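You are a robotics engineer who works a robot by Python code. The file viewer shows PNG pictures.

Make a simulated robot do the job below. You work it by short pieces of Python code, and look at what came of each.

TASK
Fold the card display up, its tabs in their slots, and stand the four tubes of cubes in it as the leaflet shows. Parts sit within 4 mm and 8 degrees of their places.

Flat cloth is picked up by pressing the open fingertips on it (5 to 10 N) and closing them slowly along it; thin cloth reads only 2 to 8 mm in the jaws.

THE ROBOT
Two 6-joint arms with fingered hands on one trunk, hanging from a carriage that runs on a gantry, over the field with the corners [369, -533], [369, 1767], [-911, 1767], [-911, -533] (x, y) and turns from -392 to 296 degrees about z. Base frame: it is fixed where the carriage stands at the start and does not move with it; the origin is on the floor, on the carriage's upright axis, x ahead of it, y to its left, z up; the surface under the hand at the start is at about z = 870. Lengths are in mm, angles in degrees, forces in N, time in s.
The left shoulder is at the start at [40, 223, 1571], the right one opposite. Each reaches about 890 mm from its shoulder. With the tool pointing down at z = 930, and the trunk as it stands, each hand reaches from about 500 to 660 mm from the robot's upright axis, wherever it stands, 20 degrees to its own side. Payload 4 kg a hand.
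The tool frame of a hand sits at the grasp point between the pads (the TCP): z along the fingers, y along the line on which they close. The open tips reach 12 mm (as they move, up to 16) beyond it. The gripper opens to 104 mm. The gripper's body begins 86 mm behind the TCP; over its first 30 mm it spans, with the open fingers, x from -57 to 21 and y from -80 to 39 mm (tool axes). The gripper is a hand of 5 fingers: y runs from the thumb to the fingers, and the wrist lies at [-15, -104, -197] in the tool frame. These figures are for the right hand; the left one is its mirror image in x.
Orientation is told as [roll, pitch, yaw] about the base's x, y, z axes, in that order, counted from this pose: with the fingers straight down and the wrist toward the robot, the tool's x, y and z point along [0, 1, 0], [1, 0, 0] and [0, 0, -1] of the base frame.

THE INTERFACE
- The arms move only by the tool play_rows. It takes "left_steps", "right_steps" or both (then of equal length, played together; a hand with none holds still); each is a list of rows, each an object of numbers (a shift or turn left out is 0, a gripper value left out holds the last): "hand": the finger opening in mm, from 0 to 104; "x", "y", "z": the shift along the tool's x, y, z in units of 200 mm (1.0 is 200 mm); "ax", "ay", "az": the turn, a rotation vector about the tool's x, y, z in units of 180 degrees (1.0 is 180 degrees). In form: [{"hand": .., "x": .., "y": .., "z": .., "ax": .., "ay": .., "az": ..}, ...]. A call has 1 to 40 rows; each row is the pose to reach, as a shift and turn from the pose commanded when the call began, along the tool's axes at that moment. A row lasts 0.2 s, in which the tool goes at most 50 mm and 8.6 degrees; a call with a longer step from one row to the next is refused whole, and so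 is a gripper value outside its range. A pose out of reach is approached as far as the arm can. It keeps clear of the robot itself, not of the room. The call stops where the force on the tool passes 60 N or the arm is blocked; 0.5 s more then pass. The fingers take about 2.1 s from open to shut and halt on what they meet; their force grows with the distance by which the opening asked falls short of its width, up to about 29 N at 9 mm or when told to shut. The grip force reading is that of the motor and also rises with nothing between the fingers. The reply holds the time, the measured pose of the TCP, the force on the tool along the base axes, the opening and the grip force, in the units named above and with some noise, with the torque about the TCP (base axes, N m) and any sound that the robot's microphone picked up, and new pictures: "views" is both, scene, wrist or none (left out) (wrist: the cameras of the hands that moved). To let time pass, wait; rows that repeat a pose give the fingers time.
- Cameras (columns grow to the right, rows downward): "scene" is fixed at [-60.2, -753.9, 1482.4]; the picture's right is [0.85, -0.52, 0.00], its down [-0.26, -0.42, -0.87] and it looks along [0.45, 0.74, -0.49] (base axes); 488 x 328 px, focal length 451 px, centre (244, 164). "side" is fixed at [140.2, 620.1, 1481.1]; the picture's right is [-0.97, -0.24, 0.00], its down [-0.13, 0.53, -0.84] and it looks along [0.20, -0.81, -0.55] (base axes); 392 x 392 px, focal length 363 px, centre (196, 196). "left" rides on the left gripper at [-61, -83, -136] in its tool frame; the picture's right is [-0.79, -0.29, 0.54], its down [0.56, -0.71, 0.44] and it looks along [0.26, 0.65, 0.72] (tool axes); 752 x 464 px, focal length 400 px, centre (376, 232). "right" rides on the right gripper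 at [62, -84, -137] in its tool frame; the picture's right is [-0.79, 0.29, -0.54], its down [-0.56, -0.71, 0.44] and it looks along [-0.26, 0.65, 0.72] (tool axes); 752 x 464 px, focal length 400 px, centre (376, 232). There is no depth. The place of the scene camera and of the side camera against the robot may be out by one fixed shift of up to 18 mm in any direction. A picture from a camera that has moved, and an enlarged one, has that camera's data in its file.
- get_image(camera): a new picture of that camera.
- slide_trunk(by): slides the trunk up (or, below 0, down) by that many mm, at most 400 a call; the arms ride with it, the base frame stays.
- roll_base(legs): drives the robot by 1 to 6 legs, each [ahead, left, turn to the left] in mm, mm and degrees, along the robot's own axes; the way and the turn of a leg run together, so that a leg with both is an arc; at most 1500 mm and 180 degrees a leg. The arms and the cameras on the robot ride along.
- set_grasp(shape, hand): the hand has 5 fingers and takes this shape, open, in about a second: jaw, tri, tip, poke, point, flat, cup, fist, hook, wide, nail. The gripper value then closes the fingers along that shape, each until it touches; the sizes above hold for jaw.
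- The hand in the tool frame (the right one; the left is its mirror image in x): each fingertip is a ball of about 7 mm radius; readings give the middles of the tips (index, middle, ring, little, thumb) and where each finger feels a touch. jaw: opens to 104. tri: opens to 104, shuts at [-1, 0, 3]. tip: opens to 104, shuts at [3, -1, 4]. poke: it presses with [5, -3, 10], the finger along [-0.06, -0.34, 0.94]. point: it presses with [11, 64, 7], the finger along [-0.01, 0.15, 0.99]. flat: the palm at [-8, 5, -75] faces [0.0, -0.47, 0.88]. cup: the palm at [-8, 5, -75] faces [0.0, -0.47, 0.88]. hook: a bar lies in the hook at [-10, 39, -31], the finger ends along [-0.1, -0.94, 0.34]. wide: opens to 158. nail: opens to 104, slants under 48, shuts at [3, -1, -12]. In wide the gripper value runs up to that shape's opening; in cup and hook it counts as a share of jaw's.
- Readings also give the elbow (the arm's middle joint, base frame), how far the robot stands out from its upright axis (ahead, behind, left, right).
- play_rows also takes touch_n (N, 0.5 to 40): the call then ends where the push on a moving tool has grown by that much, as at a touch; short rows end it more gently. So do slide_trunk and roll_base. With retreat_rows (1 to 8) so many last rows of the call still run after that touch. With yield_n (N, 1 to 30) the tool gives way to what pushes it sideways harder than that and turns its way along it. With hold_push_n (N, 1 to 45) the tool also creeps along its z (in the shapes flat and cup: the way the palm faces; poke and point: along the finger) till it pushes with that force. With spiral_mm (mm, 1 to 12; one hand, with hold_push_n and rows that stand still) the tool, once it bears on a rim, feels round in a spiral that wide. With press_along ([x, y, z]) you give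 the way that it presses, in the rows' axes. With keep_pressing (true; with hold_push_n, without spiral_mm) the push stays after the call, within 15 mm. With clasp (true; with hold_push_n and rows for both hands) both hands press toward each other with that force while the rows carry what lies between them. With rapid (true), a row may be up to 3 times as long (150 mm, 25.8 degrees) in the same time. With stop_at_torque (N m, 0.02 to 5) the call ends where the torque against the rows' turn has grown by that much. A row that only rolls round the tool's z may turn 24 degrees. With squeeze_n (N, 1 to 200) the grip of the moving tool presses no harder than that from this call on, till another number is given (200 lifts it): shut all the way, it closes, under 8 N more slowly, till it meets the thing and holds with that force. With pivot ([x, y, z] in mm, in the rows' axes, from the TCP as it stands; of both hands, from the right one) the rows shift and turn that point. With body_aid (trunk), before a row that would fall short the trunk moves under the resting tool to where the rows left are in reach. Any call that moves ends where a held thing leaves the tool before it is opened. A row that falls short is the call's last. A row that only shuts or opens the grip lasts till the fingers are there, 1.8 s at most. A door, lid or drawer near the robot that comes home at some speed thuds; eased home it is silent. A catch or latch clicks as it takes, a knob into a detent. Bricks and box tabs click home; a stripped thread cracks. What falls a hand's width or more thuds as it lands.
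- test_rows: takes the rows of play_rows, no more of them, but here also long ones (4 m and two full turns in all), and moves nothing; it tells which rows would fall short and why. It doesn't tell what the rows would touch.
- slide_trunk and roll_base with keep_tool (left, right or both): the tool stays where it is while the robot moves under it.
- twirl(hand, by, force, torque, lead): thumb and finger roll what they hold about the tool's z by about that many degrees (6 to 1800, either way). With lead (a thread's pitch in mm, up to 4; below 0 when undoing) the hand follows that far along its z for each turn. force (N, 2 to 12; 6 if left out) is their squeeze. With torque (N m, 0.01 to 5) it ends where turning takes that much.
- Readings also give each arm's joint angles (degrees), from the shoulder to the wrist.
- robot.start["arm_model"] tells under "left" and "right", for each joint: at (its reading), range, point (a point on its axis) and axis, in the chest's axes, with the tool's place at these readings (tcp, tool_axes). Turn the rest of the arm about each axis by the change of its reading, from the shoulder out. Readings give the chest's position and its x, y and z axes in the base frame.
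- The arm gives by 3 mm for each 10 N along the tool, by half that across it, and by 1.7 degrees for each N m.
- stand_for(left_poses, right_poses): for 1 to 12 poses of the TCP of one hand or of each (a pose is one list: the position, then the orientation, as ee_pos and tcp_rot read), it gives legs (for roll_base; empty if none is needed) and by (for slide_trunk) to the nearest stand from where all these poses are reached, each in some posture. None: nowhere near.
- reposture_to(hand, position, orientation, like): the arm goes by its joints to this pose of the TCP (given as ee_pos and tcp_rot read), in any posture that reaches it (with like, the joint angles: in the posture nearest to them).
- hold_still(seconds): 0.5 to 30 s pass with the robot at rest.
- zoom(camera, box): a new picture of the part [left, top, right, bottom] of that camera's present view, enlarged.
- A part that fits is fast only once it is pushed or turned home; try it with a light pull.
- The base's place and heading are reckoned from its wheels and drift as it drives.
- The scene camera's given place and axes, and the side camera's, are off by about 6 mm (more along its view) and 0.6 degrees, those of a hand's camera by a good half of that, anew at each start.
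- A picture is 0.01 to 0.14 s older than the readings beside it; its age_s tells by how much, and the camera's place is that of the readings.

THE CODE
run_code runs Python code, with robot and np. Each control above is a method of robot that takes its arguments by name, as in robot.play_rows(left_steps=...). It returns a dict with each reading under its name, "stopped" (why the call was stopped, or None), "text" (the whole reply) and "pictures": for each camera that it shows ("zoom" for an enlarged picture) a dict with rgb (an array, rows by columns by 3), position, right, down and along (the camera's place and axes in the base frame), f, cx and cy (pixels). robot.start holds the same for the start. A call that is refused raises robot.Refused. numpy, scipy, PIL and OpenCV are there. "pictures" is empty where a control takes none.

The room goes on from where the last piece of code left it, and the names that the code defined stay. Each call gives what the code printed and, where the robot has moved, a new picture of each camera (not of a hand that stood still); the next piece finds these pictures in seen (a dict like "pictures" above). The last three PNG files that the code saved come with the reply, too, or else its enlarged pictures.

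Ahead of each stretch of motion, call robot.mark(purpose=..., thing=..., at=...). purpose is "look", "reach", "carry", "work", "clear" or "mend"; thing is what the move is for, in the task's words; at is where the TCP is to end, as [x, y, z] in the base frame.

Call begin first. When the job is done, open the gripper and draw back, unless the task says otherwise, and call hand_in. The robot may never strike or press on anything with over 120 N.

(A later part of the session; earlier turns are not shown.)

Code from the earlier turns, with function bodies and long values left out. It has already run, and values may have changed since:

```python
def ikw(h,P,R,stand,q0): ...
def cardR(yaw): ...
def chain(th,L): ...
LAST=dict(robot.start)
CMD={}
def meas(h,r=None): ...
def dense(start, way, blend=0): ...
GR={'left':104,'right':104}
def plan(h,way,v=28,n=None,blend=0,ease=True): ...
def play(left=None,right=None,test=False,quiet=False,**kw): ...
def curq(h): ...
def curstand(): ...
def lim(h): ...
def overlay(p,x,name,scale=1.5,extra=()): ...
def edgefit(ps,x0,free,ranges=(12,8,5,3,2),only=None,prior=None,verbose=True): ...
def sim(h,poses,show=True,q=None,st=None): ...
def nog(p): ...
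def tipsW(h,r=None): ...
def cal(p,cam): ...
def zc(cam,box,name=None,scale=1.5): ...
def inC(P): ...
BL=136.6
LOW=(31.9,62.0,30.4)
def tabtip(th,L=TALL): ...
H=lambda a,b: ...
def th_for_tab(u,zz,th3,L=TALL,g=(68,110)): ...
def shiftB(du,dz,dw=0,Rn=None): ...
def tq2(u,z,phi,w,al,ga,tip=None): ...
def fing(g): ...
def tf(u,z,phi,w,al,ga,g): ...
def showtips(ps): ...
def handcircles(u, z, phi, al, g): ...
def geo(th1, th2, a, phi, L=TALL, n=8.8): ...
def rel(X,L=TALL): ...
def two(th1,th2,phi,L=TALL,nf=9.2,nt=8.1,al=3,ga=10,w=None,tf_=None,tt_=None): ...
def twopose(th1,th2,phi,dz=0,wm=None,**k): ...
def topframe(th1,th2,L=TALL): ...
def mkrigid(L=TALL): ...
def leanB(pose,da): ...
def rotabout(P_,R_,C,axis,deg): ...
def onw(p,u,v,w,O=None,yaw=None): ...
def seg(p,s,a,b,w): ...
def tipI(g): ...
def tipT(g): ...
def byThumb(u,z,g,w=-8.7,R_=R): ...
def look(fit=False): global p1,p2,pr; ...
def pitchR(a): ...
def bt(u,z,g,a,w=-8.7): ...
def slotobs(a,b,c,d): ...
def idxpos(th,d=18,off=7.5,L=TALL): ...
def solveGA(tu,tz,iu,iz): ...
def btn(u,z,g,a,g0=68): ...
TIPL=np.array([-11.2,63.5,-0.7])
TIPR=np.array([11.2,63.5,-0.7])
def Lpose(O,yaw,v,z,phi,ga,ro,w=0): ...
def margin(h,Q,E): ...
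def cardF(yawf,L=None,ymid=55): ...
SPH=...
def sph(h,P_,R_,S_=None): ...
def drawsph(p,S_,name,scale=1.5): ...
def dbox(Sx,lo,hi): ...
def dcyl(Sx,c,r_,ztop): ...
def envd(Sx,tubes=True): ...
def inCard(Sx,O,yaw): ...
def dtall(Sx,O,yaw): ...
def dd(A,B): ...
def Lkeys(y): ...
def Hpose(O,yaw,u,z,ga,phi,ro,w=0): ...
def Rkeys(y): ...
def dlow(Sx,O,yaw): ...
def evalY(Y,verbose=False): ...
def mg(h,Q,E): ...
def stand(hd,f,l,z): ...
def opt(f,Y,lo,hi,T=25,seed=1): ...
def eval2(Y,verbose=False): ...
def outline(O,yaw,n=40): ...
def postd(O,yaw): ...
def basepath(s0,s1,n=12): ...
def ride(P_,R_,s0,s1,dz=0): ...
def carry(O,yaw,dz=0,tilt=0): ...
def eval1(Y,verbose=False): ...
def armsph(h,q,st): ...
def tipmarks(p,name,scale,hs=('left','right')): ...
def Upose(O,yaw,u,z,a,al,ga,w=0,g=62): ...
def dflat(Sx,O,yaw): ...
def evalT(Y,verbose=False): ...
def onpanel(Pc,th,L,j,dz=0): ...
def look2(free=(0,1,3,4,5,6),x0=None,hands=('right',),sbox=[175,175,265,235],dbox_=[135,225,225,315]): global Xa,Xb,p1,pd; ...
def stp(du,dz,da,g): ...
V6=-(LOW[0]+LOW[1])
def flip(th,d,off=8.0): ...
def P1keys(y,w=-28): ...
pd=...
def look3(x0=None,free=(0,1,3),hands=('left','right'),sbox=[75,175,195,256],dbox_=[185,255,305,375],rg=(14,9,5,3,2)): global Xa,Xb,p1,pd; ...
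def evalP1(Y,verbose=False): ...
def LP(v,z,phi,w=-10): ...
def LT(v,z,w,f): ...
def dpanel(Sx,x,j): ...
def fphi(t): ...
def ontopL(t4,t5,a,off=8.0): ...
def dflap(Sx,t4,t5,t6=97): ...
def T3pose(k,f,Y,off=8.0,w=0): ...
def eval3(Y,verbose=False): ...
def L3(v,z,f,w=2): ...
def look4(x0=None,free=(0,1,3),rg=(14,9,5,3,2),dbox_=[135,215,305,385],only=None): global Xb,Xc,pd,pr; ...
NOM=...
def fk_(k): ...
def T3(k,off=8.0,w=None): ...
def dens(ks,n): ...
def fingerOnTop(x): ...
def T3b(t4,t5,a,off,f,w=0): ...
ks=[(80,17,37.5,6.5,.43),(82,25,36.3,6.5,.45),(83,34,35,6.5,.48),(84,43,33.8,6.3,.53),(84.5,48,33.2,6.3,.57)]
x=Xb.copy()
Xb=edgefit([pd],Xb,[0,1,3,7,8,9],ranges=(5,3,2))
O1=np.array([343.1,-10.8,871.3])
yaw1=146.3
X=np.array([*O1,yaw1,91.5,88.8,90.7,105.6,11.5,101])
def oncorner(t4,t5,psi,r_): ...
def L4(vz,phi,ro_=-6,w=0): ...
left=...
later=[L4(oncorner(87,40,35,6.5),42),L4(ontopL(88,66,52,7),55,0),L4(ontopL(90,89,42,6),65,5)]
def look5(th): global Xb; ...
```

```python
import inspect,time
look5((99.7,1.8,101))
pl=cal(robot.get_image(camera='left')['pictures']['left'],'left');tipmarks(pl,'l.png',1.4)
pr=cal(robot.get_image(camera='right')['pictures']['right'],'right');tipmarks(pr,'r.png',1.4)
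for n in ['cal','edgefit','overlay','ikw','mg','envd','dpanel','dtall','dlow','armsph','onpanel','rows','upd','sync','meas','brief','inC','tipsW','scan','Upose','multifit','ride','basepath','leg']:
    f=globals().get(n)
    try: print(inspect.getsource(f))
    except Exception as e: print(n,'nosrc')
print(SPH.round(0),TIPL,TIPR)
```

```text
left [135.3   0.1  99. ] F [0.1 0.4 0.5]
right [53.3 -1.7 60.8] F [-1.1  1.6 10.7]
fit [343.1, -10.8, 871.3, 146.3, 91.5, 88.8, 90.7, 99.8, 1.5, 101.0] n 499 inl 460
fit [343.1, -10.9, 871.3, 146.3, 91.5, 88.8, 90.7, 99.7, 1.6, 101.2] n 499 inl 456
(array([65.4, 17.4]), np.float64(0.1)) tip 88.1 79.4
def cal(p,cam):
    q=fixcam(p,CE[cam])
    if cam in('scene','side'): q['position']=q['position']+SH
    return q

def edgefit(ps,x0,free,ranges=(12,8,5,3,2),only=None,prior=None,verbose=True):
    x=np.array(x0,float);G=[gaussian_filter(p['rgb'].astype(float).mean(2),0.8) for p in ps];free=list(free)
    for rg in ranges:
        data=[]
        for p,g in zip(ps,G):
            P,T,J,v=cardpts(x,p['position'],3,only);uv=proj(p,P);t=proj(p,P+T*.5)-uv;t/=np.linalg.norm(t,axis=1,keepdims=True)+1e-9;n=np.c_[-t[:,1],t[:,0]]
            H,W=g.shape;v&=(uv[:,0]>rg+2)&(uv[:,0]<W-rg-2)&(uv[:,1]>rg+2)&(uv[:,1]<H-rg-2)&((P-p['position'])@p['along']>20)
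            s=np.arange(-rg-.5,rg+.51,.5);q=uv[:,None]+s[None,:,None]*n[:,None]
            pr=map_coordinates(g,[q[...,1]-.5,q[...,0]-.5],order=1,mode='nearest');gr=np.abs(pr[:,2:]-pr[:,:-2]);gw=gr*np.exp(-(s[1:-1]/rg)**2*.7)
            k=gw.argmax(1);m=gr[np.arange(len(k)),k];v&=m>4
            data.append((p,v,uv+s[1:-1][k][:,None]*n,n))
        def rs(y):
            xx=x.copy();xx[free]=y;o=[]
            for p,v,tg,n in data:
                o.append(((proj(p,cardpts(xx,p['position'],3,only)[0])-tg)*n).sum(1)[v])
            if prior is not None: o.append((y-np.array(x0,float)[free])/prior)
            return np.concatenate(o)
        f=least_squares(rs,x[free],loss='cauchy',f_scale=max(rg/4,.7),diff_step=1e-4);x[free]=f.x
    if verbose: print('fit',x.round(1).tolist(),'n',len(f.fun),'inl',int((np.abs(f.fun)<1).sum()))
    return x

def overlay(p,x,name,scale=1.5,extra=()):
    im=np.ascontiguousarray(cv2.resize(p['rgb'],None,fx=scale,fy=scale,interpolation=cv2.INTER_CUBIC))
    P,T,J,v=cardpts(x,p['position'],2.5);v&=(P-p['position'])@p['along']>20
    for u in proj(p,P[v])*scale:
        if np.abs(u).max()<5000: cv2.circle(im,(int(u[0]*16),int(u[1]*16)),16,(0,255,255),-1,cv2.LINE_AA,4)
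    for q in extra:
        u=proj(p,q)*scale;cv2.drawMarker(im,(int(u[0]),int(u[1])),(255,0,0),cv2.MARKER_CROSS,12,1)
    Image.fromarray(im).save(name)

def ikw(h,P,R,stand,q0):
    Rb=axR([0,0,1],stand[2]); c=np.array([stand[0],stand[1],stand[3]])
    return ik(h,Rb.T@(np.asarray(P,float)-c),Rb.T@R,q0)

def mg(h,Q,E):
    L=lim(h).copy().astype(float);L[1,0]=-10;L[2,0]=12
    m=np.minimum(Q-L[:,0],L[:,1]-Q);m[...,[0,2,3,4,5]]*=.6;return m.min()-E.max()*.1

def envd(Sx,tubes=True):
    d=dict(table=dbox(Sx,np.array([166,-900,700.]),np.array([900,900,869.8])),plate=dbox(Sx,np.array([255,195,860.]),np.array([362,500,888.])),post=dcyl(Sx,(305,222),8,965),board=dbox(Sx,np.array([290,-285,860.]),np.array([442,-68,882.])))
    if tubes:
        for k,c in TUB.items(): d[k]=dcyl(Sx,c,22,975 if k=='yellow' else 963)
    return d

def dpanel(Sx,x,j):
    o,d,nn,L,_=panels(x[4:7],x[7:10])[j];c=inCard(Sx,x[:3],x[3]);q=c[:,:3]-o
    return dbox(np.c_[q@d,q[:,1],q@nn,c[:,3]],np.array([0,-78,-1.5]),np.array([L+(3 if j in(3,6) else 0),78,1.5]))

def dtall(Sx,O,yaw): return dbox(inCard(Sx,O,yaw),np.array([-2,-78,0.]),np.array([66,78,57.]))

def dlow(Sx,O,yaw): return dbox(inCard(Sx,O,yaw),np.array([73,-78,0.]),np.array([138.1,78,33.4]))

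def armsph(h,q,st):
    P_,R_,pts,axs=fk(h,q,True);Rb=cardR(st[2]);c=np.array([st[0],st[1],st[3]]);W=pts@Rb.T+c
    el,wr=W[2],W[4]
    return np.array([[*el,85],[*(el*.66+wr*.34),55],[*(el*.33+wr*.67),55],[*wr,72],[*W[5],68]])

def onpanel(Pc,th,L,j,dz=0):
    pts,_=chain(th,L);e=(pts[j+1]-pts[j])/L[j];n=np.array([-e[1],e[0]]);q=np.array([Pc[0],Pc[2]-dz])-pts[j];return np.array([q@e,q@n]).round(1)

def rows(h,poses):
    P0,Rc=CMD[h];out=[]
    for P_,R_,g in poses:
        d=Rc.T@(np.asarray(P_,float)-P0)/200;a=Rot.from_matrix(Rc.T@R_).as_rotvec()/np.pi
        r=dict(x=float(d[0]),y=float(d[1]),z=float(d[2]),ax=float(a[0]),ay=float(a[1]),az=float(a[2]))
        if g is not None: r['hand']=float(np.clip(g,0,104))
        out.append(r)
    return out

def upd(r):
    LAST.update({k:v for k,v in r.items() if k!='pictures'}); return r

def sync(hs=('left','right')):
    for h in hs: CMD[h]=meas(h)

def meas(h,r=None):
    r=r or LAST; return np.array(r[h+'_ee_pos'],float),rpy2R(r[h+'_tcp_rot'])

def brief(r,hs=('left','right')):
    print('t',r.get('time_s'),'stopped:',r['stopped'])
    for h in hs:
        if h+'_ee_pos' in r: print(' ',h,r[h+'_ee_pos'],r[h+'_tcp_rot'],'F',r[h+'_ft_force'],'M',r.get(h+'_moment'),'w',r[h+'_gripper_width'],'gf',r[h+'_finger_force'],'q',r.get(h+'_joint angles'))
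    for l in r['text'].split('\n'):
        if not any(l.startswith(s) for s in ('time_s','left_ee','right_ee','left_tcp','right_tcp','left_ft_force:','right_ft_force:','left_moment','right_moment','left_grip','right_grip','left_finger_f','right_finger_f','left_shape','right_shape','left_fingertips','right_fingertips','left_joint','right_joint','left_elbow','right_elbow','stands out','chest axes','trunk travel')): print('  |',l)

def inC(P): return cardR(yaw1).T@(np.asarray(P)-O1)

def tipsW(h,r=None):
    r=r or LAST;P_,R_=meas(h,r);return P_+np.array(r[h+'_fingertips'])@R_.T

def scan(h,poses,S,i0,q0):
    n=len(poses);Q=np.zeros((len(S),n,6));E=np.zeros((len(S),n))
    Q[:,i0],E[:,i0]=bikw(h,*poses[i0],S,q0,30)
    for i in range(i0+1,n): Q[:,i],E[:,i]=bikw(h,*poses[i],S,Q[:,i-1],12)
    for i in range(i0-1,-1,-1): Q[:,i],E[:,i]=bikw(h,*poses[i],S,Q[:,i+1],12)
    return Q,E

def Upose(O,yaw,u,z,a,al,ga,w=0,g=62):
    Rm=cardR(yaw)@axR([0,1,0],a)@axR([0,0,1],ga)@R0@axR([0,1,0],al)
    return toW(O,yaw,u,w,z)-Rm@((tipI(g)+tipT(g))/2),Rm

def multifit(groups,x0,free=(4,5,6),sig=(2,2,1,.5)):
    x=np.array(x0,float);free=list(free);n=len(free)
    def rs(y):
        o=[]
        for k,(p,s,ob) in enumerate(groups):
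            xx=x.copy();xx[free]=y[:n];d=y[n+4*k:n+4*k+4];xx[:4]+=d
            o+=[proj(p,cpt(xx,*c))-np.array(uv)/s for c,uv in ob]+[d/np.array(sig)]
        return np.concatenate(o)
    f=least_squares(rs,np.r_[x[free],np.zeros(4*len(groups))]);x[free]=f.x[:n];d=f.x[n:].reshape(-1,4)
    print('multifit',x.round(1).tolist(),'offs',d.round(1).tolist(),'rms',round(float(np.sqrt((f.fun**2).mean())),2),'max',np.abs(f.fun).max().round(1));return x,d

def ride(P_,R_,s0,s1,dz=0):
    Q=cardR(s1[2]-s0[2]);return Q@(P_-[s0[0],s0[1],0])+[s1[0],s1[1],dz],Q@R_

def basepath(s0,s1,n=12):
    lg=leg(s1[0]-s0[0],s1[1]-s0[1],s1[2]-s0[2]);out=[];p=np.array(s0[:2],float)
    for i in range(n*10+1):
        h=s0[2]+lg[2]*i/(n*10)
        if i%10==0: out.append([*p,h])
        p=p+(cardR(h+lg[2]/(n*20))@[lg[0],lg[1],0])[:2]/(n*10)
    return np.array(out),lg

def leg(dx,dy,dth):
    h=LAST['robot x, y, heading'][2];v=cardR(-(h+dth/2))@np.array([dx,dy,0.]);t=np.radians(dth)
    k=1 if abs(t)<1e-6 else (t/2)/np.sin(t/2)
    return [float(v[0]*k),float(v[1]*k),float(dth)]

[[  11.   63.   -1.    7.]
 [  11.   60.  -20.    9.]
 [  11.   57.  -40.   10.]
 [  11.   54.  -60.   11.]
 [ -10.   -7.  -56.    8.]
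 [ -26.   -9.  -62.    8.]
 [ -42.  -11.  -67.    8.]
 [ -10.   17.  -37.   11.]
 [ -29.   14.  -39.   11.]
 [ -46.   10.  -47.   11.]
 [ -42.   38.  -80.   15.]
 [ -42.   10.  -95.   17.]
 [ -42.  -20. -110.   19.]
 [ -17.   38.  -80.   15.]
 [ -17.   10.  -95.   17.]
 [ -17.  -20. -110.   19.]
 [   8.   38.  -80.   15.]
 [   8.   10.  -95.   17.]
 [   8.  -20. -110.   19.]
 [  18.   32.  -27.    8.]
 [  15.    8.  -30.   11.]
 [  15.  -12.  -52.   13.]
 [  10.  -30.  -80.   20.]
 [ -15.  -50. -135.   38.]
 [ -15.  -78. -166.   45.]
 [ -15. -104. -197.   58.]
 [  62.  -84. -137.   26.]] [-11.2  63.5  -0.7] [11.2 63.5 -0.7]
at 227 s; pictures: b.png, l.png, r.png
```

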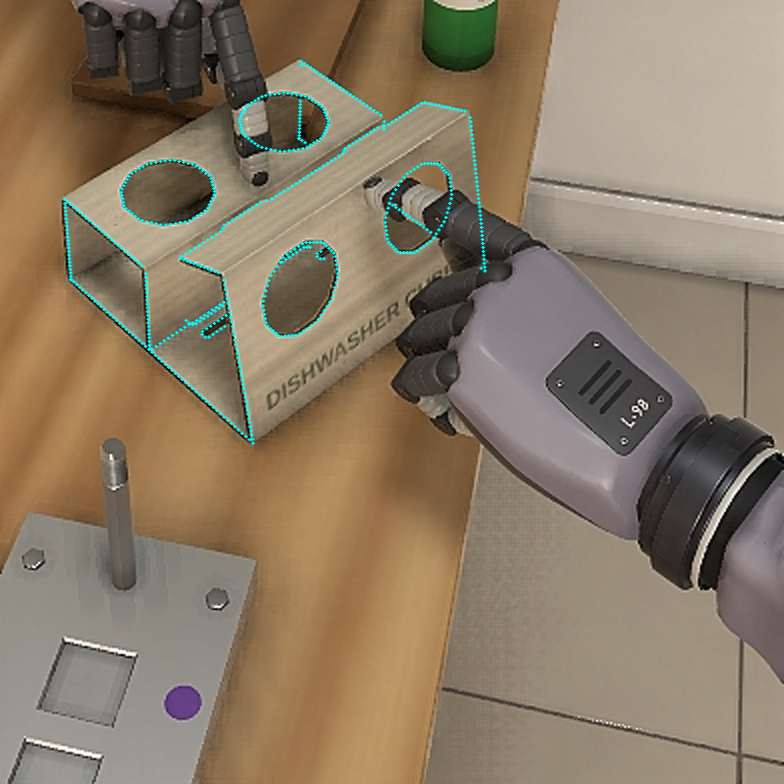

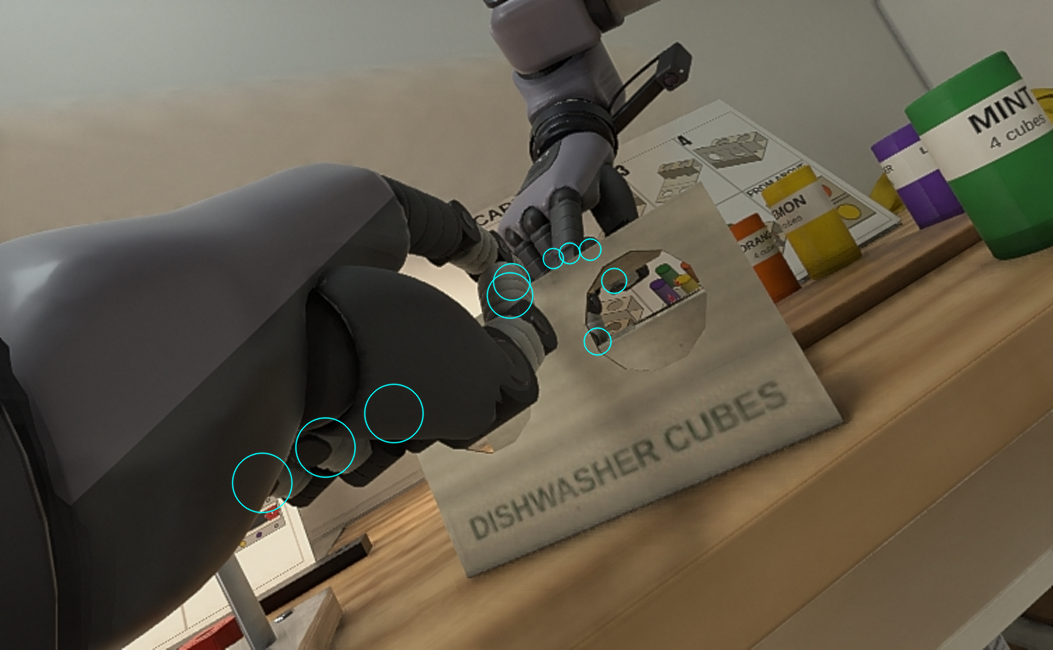

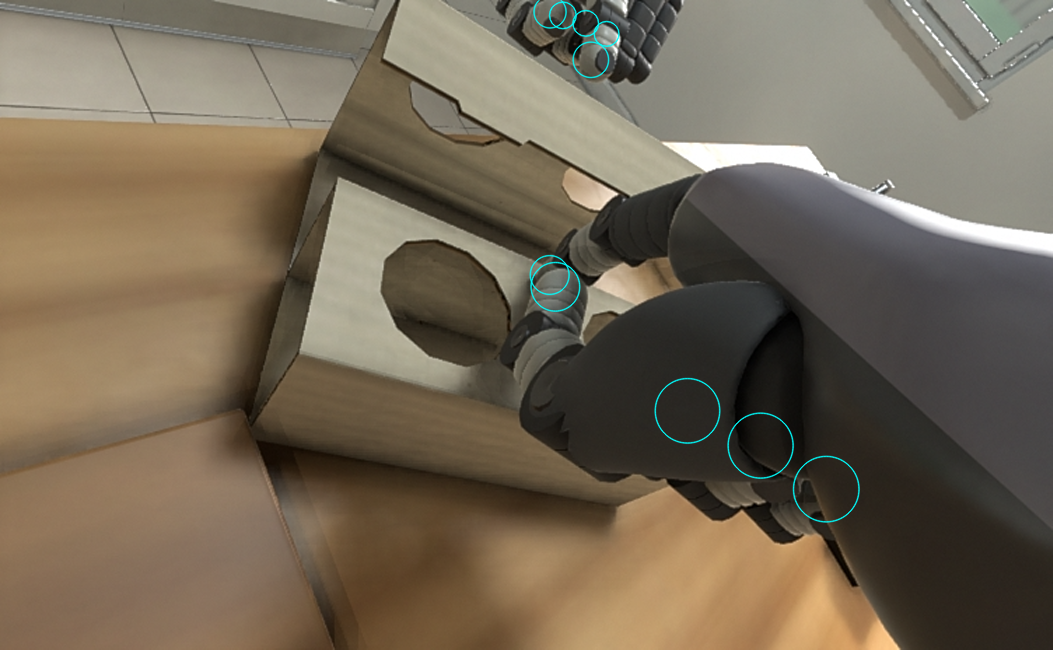

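```python
def tgt(t4,t5,psi,de=0,lat=0,r_=8.2):
    pts,_=chain((t4,t5,0),LOW);e=(pts[2]-pts[1])/LOW[1];n=np.array([-e[1],e[0]])
    return oncorner(t4,t5,psi,r_)-de*e-lat*n
W=[(99.7,1.6,40,0,0,39,-6,13),(99.7,1.6,66,0,0,40,-6,10),(99.7,3,66,1.5,0,40,-6,8.2),(99.7,12,60,4,1.2,42,-6,8.2),(99,25,52,4.5,1.2,45,-5,8.2),(97.5,40,43,3,1.2,49,-3,8.2),(97,52,20,1,1.2,54,-1,8.4)]
ps=[L4(tgt(*w[:5],w[7]),w[5],w[6]) for w in W]
W2=[(97,62,58,58,1),(98,70,54,62,3),(98.5,77,52,65,5),(98.5,83,52,65,5),(90,91,52,65,5)]
ps+=[L4(ontopL(w[0],w[1],w[2],7.2),w[3],w[4]) for w in W2]
Q=sim('left',ps)
for p,w,q in zip(ps,W+W2,Q):
    S=sph('left',p[0],p[1]);c=inC(p[0]+p[1]@TIPL);tt=tabtip((w[0],w[1],101),LOW)
    A=np.r_[S,armsph('left',q[:6],curstand())]
    print(w[:2],'tip',c.round(1),'tab',round(BL-tt[0],1),round(tt[1],1),'flap',dflap(S[2:],w[0],w[1],101).min().round(1),'tall',dtall(S,O1,yaw1).min().round(1),{k:round(float(v.min())) for k,v in envd(A).items() if v.min()<40})
```

```text
[[ -9   5  93  94 -74 -91   0   4]
 [ -9   4  94  92 -74 -90   0   2]
 [ -9   3  93  92 -74 -91   0   1]
 [ -9   1  94  87 -74 -89   0   4]
 [ -9  -1  95  82 -75 -88   0   6]
 [ -8  -4  96  74 -77 -87   0   7]
 [ -7  -7  97  66 -79 -86   0   8]
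 [ -6  -8  97  61 -81 -86   0   6]
 [ -5 -10  97  55 -83 -86   0   6]
 [ -4 -10  96  50 -85 -87  11   4]
 [ -4 -10  95  51 -84 -88  11   1]
 [ -4 -10  96  51 -84 -88   3   1]]
(99.7, 1.6) tip [127.2   0.  102.4] tab 88.2 79.6 flap 38.2 tall 69.5 {}
(99.7, 1.6) tip [121.3  -0.  102. ] tab 88.2 79.6 flap 32.5 tall 64.6 {}
(99.7, 3) tip [119.5   0.   98.5] tab 87.0 78.5 flap 31.4 tall 61.1 {}
(99.7, 12) tip [109.8  -0.   93. ] tab 80.2 71.0 flap 28.8 tall 50.1 {}
(99, 25) tip [99.   0.  86.7] tab 73.3 59.3 flap 26.1 tall 37.7 {}
(97.5, 40) tip [88.1  0.  78.8] tab 69.3 45.0 flap 22.4 tall 24.4 {}
(97, 52) tip [81.4 -0.  70.3] tab 68.1 32.2 flap 18.6 tall 13.8 {}
(97, 62) tip [81.1  0.  59.2] tab 69.0 21.0 flap 13.0 tall 8.9 {}
(98, 70) tip [80.8  0.  49.9] tab 70.9 11.1 flap 9.0 tall 8.4 {}
(98.5, 77) tip [80.6  0.  42.8] tab 73.9 3.2 flap 6.1 tall 8.2 {'table': 36}
(98.5, 83) tip [79.7  0.  37.4] tab 77.1 -2.7 flap 1.6 tall 7.3 {'table': 31}
(90, 91) tip [84.5 -0.  38.2] tab 81.6 -1.9 flap 2.1 tall 12.0 {'table': 32}
at 227 s; pictures: none, as the robot has not moved
```

```python
print(lim('left'), curq('left'), curstand())
res=[]
q0=Q[-3,:6]
for a in (52,46):
  for phi in (55,60,65,70,75):
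    for ga in (-30,-20,-10,0,10,20,30):
        for ro in (-20,-10,0,10,20,30):
            vz=ontopL(95,86,a,7.2);P_,R_=Lpose(O1,yaw1,vz[0],vz[1],phi,ga,ro,0)
            q,e=ikw('left',P_,R_,curstand(),q0);S=sph('left',P_,R_);d=dflap(S[1:],95,86,95)
            res.append((a,phi,ga,ro,q[1],e,d.min(),d.argmin()+1,dtall(S[1:],O1,yaw1).min(),envd(np.r_[S,armsph('left',q,curstand())])['table'].min(),q[4]))
res=np.array(res);ok=res[(res[:,5]<1)]
sc=np.minimum(ok[:,4]+10,ok[:,6]);np.set_printoptions(suppress=True,linewidth=150);print(ok[np.argsort(-sc)[:25]].round(1))
```

```text
[[ -66.  170.]
 [ -11.  147.]
 [   2.  144.]
 [-164.  164.]
 [-115.  115.]
 [-172.  172.]] [ -8.2   6.   89.7  98.2 -75.1 -94. ] [ -18.8 -188.5   44.6 1433.9]
[[ 46.   60.  -10.    0.   -6.6   0.1   3.8  19.   25.2  26.3 -87.5]
 [ 46.   60.  -20.  -20.   -7.    0.    4.4   8.   24.8  28.6 -85.1]
 [ 46.   60.  -10.  -10.   -7.    0.    4.6  19.   25.2  27.1 -82. ]
 [ 46.   60.    0.   10.   -7.    0.1   3.5  19.   25.3  26.4 -84.9]
 [ 46.   55.  -10.  -20.   -5.8   0.1   2.7  19.   26.5  23.5 -75.1]
 [ 46.   60.  -10.   10.   -6.9   0.    2.6  20.   25.   26.4 -92.7]
 [ 46.   60.    0.   20.   -7.4   0.    3.2  20.   25.1  27.3 -90.5]
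 [ 46.   60.    0.    0.   -7.4   0.    3.8  19.   25.4  26.3 -79.2]
 [ 46.   60.  -20.    0.   -6.9   0.    2.2   7.   24.5  26.3 -95. ]
 [ 46.   60.   10.   20.   -8.    0.    3.6  19.   25.2  27.3 -82.6]
 [ 46.   60.  -10.  -20.   -8.3   0.    4.4  20.   25.2  28.6 -76.8]
 [ 46.   60.   10.   10.   -8.4   0.    3.5  19.   25.3  26.4 -76.6]
 [ 46.   60.   10.   30.   -8.4   0.1   4.2  20.   25.   29.1 -88.5]
 [ 46.   60.    0.   30.   -8.5   0.    1.3  20.   24.9  29.1 -95.8]
 [ 46.   60.    0.  -10.   -8.8   0.1   3.6  20.   25.4  27.1 -73.6]
 [ 46.   55.    0.  -10.   -6.2   0.2   1.2  19.   26.6  21.7 -71.6]
 [ 46.   55.  -10.  -10.   -4.8   0.    1.2  19.   26.5  21.7 -80.6]
 [ 46.   60.  -20.  -10.   -6.5   0.    1.2   8.   24.7  27.1 -90.1]
 [ 46.   65.  -20.  -10.   -8.9   0.    6.1   8.   23.5  32.4 -91.5]
 [ 46.   65.  -20.    0.   -9.1   0.    4.7  20.   23.3  31.8 -96.3]
 [ 46.   65.  -10.    0.   -9.1   0.    6.5  20.   23.8  31.8 -89.3]
 [ 46.   55.  -20.  -20.   -4.8   0.    0.9   7.   26.   23.5 -83.9]
 [ 46.   65.  -30.  -20.   -9.1   0.1   3.9   8.   22.9  32.7 -93.9]
 [ 46.   65.  -30.  -10.   -9.2   0.    4.8  20.   22.7  32.4 -98.3]
 [ 46.   65.  -10.   10.   -9.3   0.2   5.   20.   23.6  31.9 -94.4]]
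at 227 s; pictures: none, as the robot has not moved
```

```python
def L5(vz,phi,ga,ro_,w=0): return (*Lpose(O1,yaw1,vz[0],vz[1],phi,ga,ro_,w),None)
way=[L5(tgt(99.7,1.6,40,0,0,13),39,0,-6),L5(tgt(99.7,1.6,66,0,0,10),40,0,-6),L5(tgt(99.7,3,66,1.5,0),40,0,-6),L5(tgt(99.7,13,60,4,1.2),42,-1,-6)]
robot.mark(purpose='work',thing='low step of the card display',at=way[-1][0].tolist())
p=plan('left',way,v=4,blend=2);print(len(p))
r=play(left=p+[p[-1]]*2)
look5((99,12,101))
```

```text
Traceback (most recent call last):
  File "code163", line 4, in <module>
    p=plan('left',way,v=4,blend=2);print(len(p))
  File "code15", line 36, in plan
    Ss,Ps,Rs,Gs=dense((*CMD[h],GR[h]),way,blend)
                ~~~~~^^^^^^^^^^^^^^^^^^^^^^^^^^^
  File "code15", line 24, in dense
    Ps.append(a[0]+t[:,None]*(b[0]-a[0]));Gs.append(a[2]+t*(b[2]-a[2]));Ss.append(s+t*L);s+=L
                                                            ~~~~^~~~~
TypeError: unsupported operand type(s) for -: 'NoneType' and 'int'
at 227 s; pictures: none, as the robot has not moved
```

```python
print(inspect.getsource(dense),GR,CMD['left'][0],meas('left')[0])
def L5(vz,phi,ga,ro_,w=0): return (*Lpose(O1,yaw1,vz[0],vz[1],phi,ga,ro_,w),GR['left'])
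way=[L5(tgt(99.7,1.6,40,0,0,13),39,0,-6),L5(tgt(99.7,1.6,66,0,0,10),40,0,-6),L5(tgt(99.7,3,66,1.5,0),40,0,-6),L5(tgt(99.7,13,60,4,1.2),42,-1,-6)]
p=nog(plan('left',way,v=4,blend=0));print(len(p))
print(np.array([inC(x[0]+x[1]@TIPL) for x in p]).round(1))
```

```text
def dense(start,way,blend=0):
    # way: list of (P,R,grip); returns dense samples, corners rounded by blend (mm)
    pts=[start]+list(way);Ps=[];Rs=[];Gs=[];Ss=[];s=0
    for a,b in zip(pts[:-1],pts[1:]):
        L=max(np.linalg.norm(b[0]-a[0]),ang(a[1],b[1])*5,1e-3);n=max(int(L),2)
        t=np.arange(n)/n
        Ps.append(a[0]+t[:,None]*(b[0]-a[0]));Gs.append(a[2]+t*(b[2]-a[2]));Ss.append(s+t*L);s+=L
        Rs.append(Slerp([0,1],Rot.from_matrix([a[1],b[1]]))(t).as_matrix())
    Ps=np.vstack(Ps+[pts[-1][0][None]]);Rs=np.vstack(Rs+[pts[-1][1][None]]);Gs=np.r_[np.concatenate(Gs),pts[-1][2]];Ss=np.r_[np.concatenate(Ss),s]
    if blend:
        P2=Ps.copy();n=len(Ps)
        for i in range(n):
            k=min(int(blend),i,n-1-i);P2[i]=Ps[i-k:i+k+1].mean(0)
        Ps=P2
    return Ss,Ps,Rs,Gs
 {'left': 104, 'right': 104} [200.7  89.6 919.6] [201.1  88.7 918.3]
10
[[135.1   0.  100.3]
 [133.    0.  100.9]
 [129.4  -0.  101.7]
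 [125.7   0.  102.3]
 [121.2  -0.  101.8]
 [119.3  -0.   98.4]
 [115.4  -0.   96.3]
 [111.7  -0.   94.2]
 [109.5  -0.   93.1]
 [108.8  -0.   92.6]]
at 227 s; pictures: none, as the robot has not moved
```

```python
way=[L5(tgt(99.7,1.6,40,0,0,13.5),39,0,-6),L5(tgt(99.7,1.6,66,0,0,10.5),40,0,-6),L5(tgt(99.7,3,66,1.0,0),40,0,-6),L5(tgt(99.7,13,60,3.4,1.2),42,-1,-6)]
robot.mark(purpose='work',thing='low step of the card display',at=way[-1][0].tolist())
p=nog(plan('left',way,v=3.5))
r=play(left=p+[p[-1]]*2)
look5((99,12,101))
```

```text
left off target [0.  1.2 0.3] 0.6
t 230.0 stopped: None
  left [220.4, 78.5, 916.5] [-7.1, -48.1, -25.3] F [0.0, 1.4, 3.5] M [-0.13, -0.15, 0.02] w 0.2 gf 0.1 q [-7.7, 1.3, 0.0, 92.5, 87.8, -75.6, -89.4]
  | left_mean force: [-0.25, 0.46, 2.95]
  | left_touch: [[-11.0, 61.5, 3.2], -, -, -, -]
  | right_mean force: [-0.93, -0.6, 9.88]
  | right_still pressing with: 10
  | right_touch: [[14.1, 65.7, 5.1], -, -, -, -]
  | left joints allow a turn about the tool's z of: [70.0, -50.0]
  | robot x, y, heading: [-18.8, -186.5, 44.6]
  | chest position: [-18.8, -188.4, 1433.9]
left [109.4  -0.6  93.8] F [ 0.8 -1.2  3.5]
right [52.  -2.  60.8] F [0.2 1.3 9.5]
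fit [343.1, -10.8, 871.3, 146.3, 91.5, 88.8, 90.7, 100.8, 11.7, 101.0] n 492 inl 456
fit [343.2, -11.0, 871.3, 146.3, 91.5, 88.8, 90.7, 101.3, 10.6, 101.9] n 492 inl 452
(array([65.7,  4. ]), np.float64(-0.6)) tip 79.5 70.2
at 230 s; pictures: scene, left, side, b.png
```

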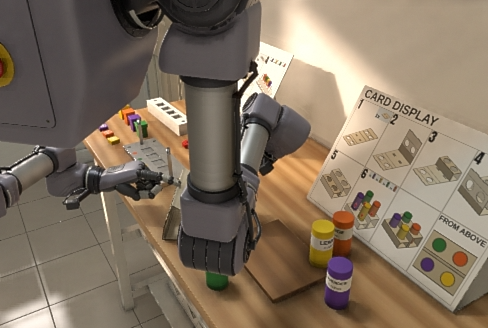

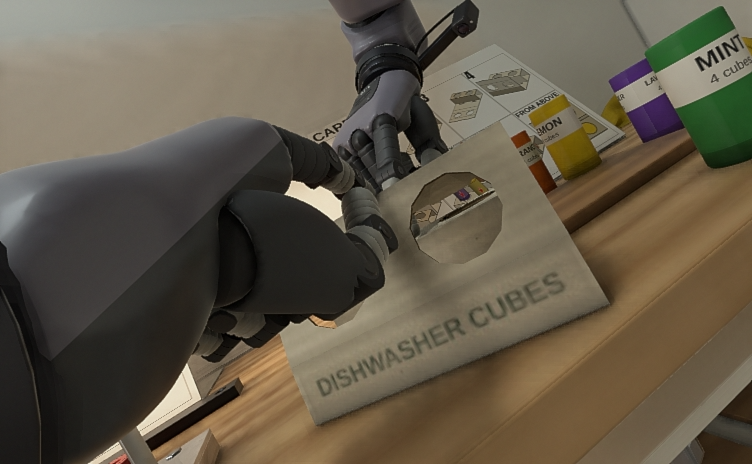

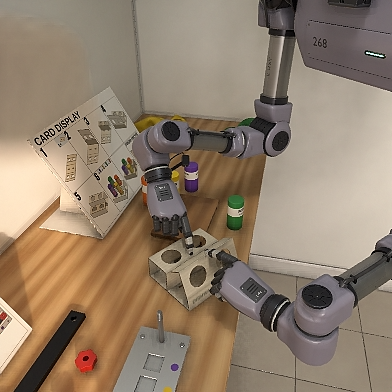

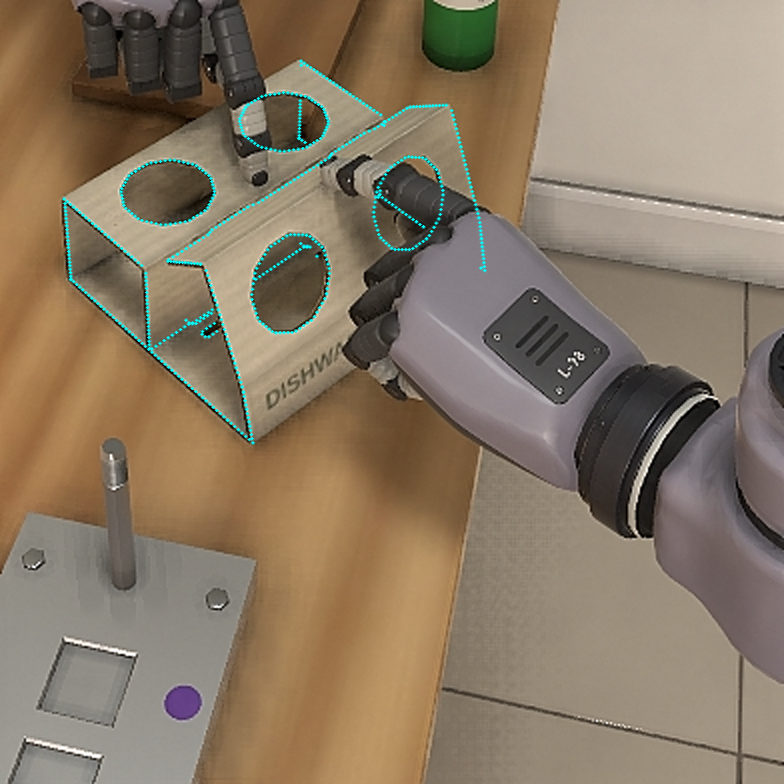

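```python
def touchC(h='left'):
    P_,R_=meas(h);t=LAST[h+'_touch'][0];print('touch',t,'tip',LAST[h+'_fingertips'][0])
    try: print(' in card',inC(P_+R_@np.array(t,float)).round(1))
    except Exception as e: pass
def corner(x):
    pts,_=chain(x[7:10],LOW);return np.c_[BL-pts[:,0],pts[:,1]].round(1)
print([k for k in LAST if 'touch' in k or 'mean' in k]);print(LAST['left_touch'])
touchC();print(corner(Xb))
pz=zc('side',[195,240,245,290]);tipmarks(pz,'z.png',2)
pl=zc('left',[280,130,450,260]);tipmarks(pl,'l.png',1.2)
pr=zc('right',[280,80,500,240]);tipmarks(pr,'r.png',1.2)
```

```text
['left_touch', 'left_mean force', 'right_mean force', 'right_touch']
[[-11.0, 61.5, 3.2], None, None, None, None]
touch [-11.0, 61.5, 3.2] tip [-11.9, 63.5, -0.5]
 in card [108.   -1.2  89.8]
[[136.6   0. ]
 [130.4  31.3]
 [107.3  88.8]
 [ 82.   71.9]]
at 230 s; pictures: z.png, l.png, r.png
```

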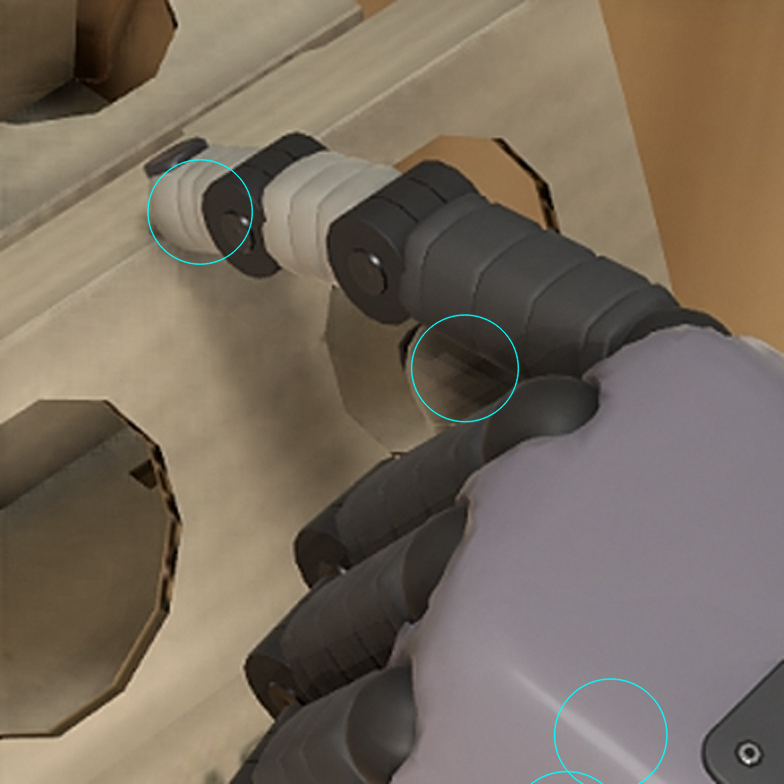

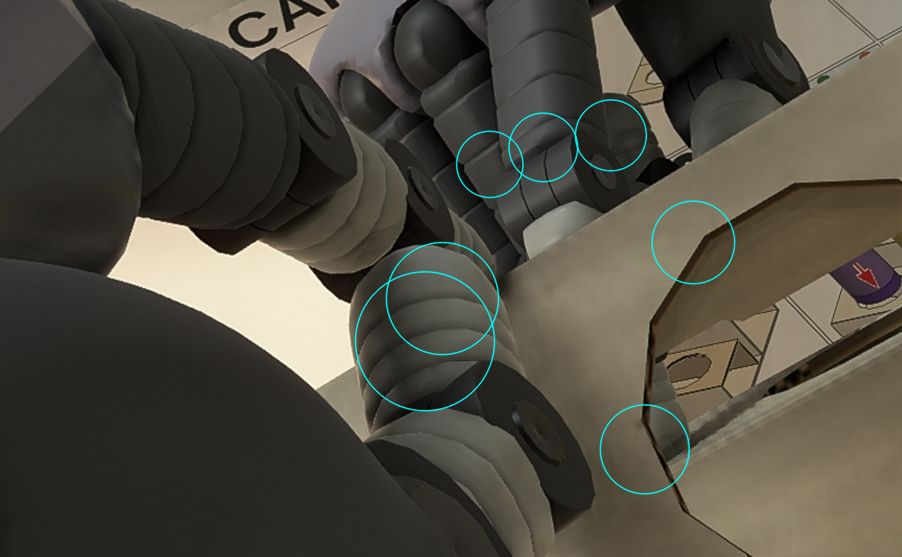

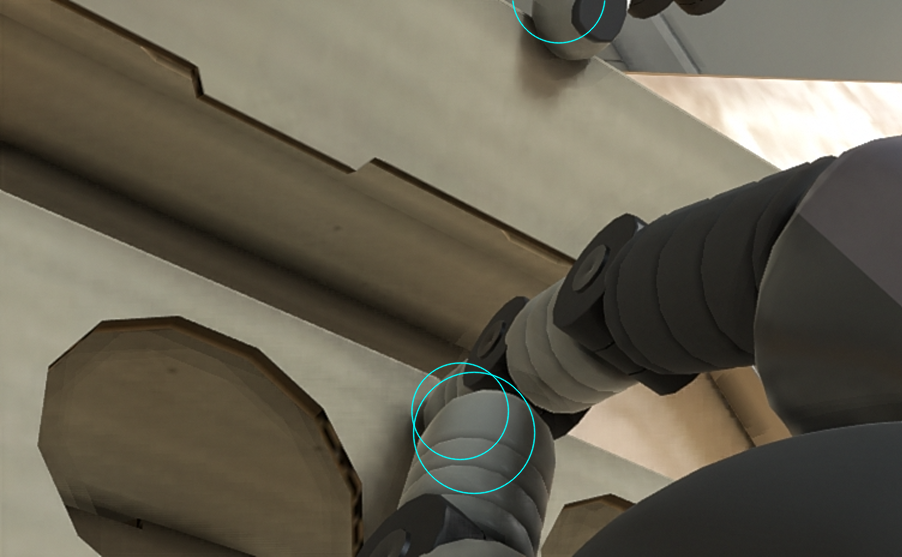

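```python
way=[L5(tgt(100.5,16,45,3.6,.8,5.4),45,-2,-6),L5(tgt(99.5,27,43,4.0,.8,5.4),51,-5,-6)]
print([inC(w[0]+w[1]@TIPL).round(1) for w in way]);sim('left',way)
robot.mark(purpose='work',thing='low step of the card display',at=way[-1][0].tolist())
p=nog(plan('left',way,v=7));print(len(p))
r=play(left=p+[p[-1]]*2)
look5((100,26,101));touchC();print(corner(Xb))
```

```text
[array([105.7,  -0. ,  88.4]), array([97.2,  0. , 82.9])]
[[ -8   0  95  83 -76 -87   0   5]
 [ -6  -3  97  73 -80 -83   0  10]]
10
left off target [ 1.4 -0.6  0.9] 0.7
t 232.5 stopped: None
  left [227.8, 77.0, 914.1] [-4.9, -39.4, -30.8] F [1.1, 1.3, 3.1] M [-0.17, -0.13, 0.06] w 95.9 gf 0.0 q [-6.1, -2.8, 0.0, 96.0, 73.5, -80.1, -83.7]
  | left_mean force: [0.43, 0.92, 3.58]
  | left_touch: [[-13.7, 66.2, 5.0], -, -, -, -]
  | right_mean force: [-1.12, -0.98, 10.2]
  | right_still pressing with: 10
  | right_touch: [[13.3, 64.9, 4.8], -, -, -, -]
  | left joints allow a turn about the tool's z of: [60.0, -40.0]
  | robot x, y, heading: [-18.7, -186.5, 44.6]
  | chest position: [-18.7, -188.3, 1433.9]
left [97.1 -1.  83.2] F [-0.2 -1.7  3.1]
right [52. -2. 61.] F [-0.6  0.8  9.6]
fit [343.1, -10.8, 871.3, 146.3, 91.5, 88.8, 90.7, 112.2, 12.8, 101.0] n 484 inl 455
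fit [343.1, -10.9, 871.3, 146.2, 91.5, 88.8, 90.7, 112.7, 11.6, 101.9] n 487 inl 452
(array([59.7,  7.8]), np.float64(-1.0)) tip 66.3 56.6
touch [-13.7, 66.2, 5.0] tip [-10.5, 62.0, -0.4]
 in card [90.4  2.3 81.9]
[[136.6   0. ]
 [124.3  29.4]
 [ 89.4  80.7]
 [ 68.4  58.7]]
at 233 s; pictures: scene, right, left, side, b.png
```

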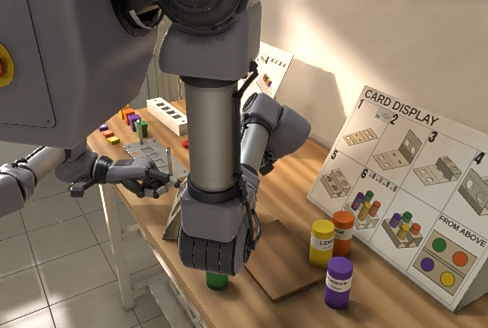

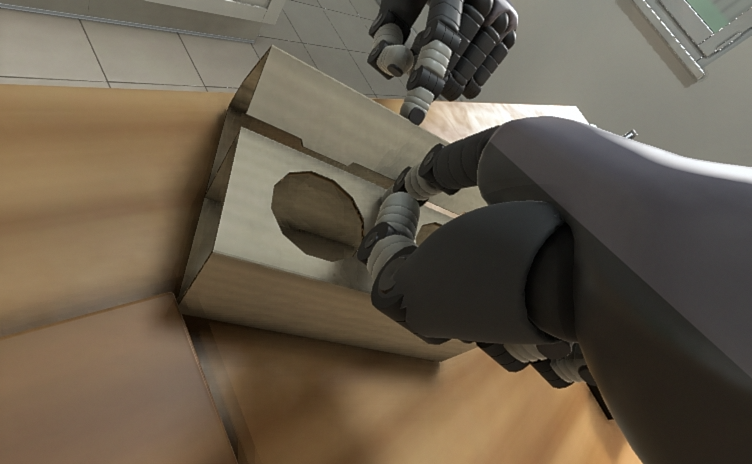

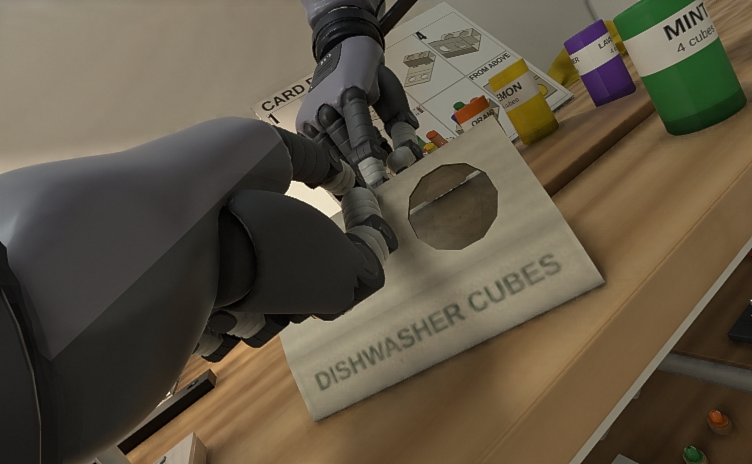

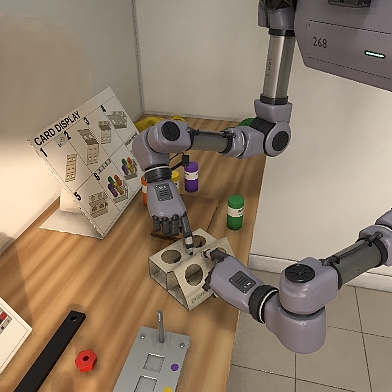

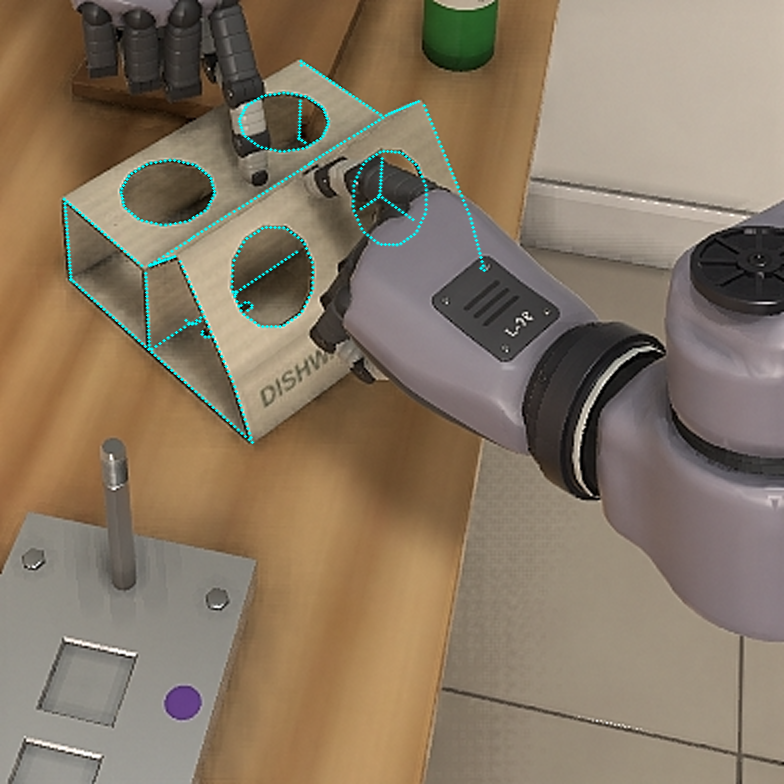

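```python
way=[L5((BL-107,92.5),44,-3,-6),L5((BL-109,99),39,-2,-6)]
sim('left',way)
robot.mark(purpose='mend',thing='low step of the card display',at=way[-1][0].tolist())
p=nog(plan('left',way,v=9,blend=3));print(len(p))
r=play(left=p+[p[-1]]*2)
look5((105,2,101));print(LAST.get('left_touch'));print(corner(Xb))
```

```text
[[ -7   1  94  84 -77 -88   0  11]
 [ -7   2  91  91 -77 -91   0   7]]
9
left off target [ 1.9  1.2 -0.7] 0.2
t 235.6 stopped: None
  left [224.5, 77.8, 919.2] [-7.1, -50.5, -26.5] F [-0.9, -0.2, 0.0] M [-0.01, -0.02, -0.01] w 0.2 gf 0.0 q [-6.5, 1.5, 0.0, 90.0, 90.7, -76.8, -91.5]
  | left_mean force: [-0.14, 0.17, 0.05]
  | right_mean force: [-0.84, -0.47, 10.02]
  | right_still pressing with: 10
  | right_touch: [[13.8, 65.0, 5.3], -, -, -, -]
  | left joints allow a turn about the tool's z of: [70.0, -50.0]
  | robot x, y, heading: [-18.7, -186.5, 44.6]
  | chest position: [-18.8, -188.5, 1433.9]
left [108.   -2.3  97.5] F [0.6 0.7 0. ]
right [52.  -2.  60.9] F [-0.1  1.2 11.3]
fit [343.1, -10.8, 871.3, 146.3, 91.5, 88.8, 90.7, 113.1, 0.3, 101.0] n 494 inl 443
fit [343.2, -10.9, 871.3, 146.2, 91.5, 88.8, 90.7, 112.2, 1.8, 100.0] n 496 inl 433
(array([68.8, 12.6]), np.float64(-2.2)) tip 71.7 67.6
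[[-13.7, 66.2, 5.0], None, None, None, None]
[[136.6   0. ]
 [124.6  29.5]
 [ 99.4  86.2]
 [ 74.1  69.2]]
at 236 s; pictures: scene, left, side, b.png
```

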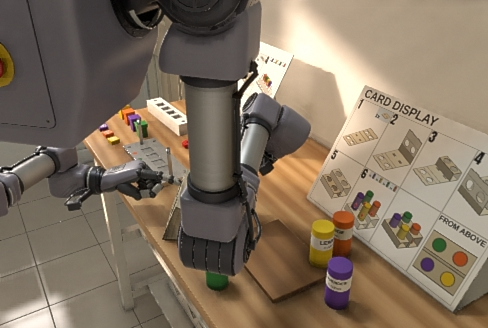

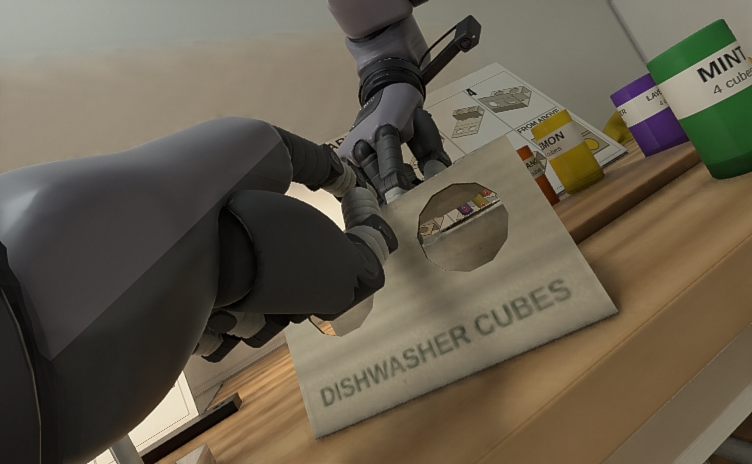

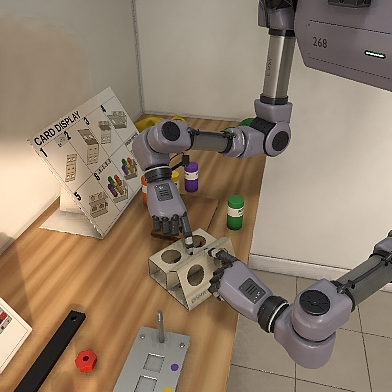

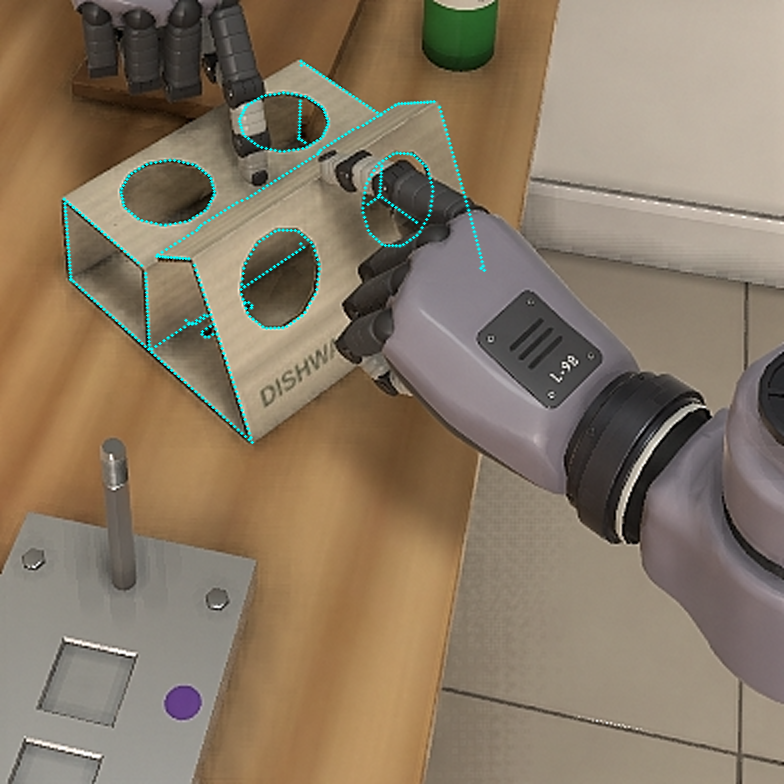

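```python
way=[L5((BL-100,98),38,-2,-6),L5((BL-96.5,95),38,-2,-6),L5((BL-98,90.5),38,-2,-6)]
robot.mark(purpose='reach',thing='low step of the card display',at=way[-1][0].tolist())
p=nog(plan('left',way,v=3.5,blend=2));print(len(p))
LAST.pop('left_touch',None)
r=play(left=p+[p[-1]]*2)
look5((112,2,101));touchC() if LAST.get('left_touch') else None;print(corner(Xb))
pz=zc('side',[195,240,245,290]);tipmarks(pz,'z.png',1)
```

```text
8
left off target [ 3.   0.5 -0.6] 0.3
t 237.8 stopped: None
  left [235.5, 70.5, 910.1] [-8.0, -51.6, -25.8] F [1.4, -0.4, 2.6] M [-0.04, -0.05, 0.0] w 0.2 gf 0.1 q [-5.2, 0.2, 0.0, 86.3, 91.1, -77.0, -93.9]
  | left_mean force: [0.41, -0.23, 1.79]
  | left_touch: [[-10.4, 59.8, 1.2], -, -, -, -]
  | right_mean force: [-1.31, -0.18, 10.36]
  | right_still pressing with: 10
  | right_touch: [[13.8, 64.8, 5.3], -, -, -, -]
  | left joints allow a turn about the tool's z of: [70.0, -50.0]
  | robot x, y, heading: [-18.7, -186.5, 44.6]
  | chest position: [-18.8, -188.4, 1433.9]
left [95.1 -1.6 91.3] F [-1.4 -0.4  2.6]
right [52.  -2.  60.9] F [ 1.   0.7 11. ]
fit [343.1, -10.8, 871.3, 146.3, 91.5, 88.8, 90.7, 113.2, 1.2, 101.0] n 499 inl 447
fit [343.1, -10.9, 871.3, 146.2, 91.5, 88.8, 90.7, 111.7, 3.5, 98.8] n 500 inl 445
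(array([68.4, -0.6]), np.float64(-1.4)) tip 70.7 67.0
touch [-10.4, 59.8, 1.2] tip [-12.0, 64.9, -0.9]
 in card [96.6 -2.6 85.8]
[[136.6   0. ]
 [124.8  29.6]
 [ 98.4  85.7]
 [ 73.2  68.7]]
at 238 s; pictures: scene, left, side, b.png, z.png
```

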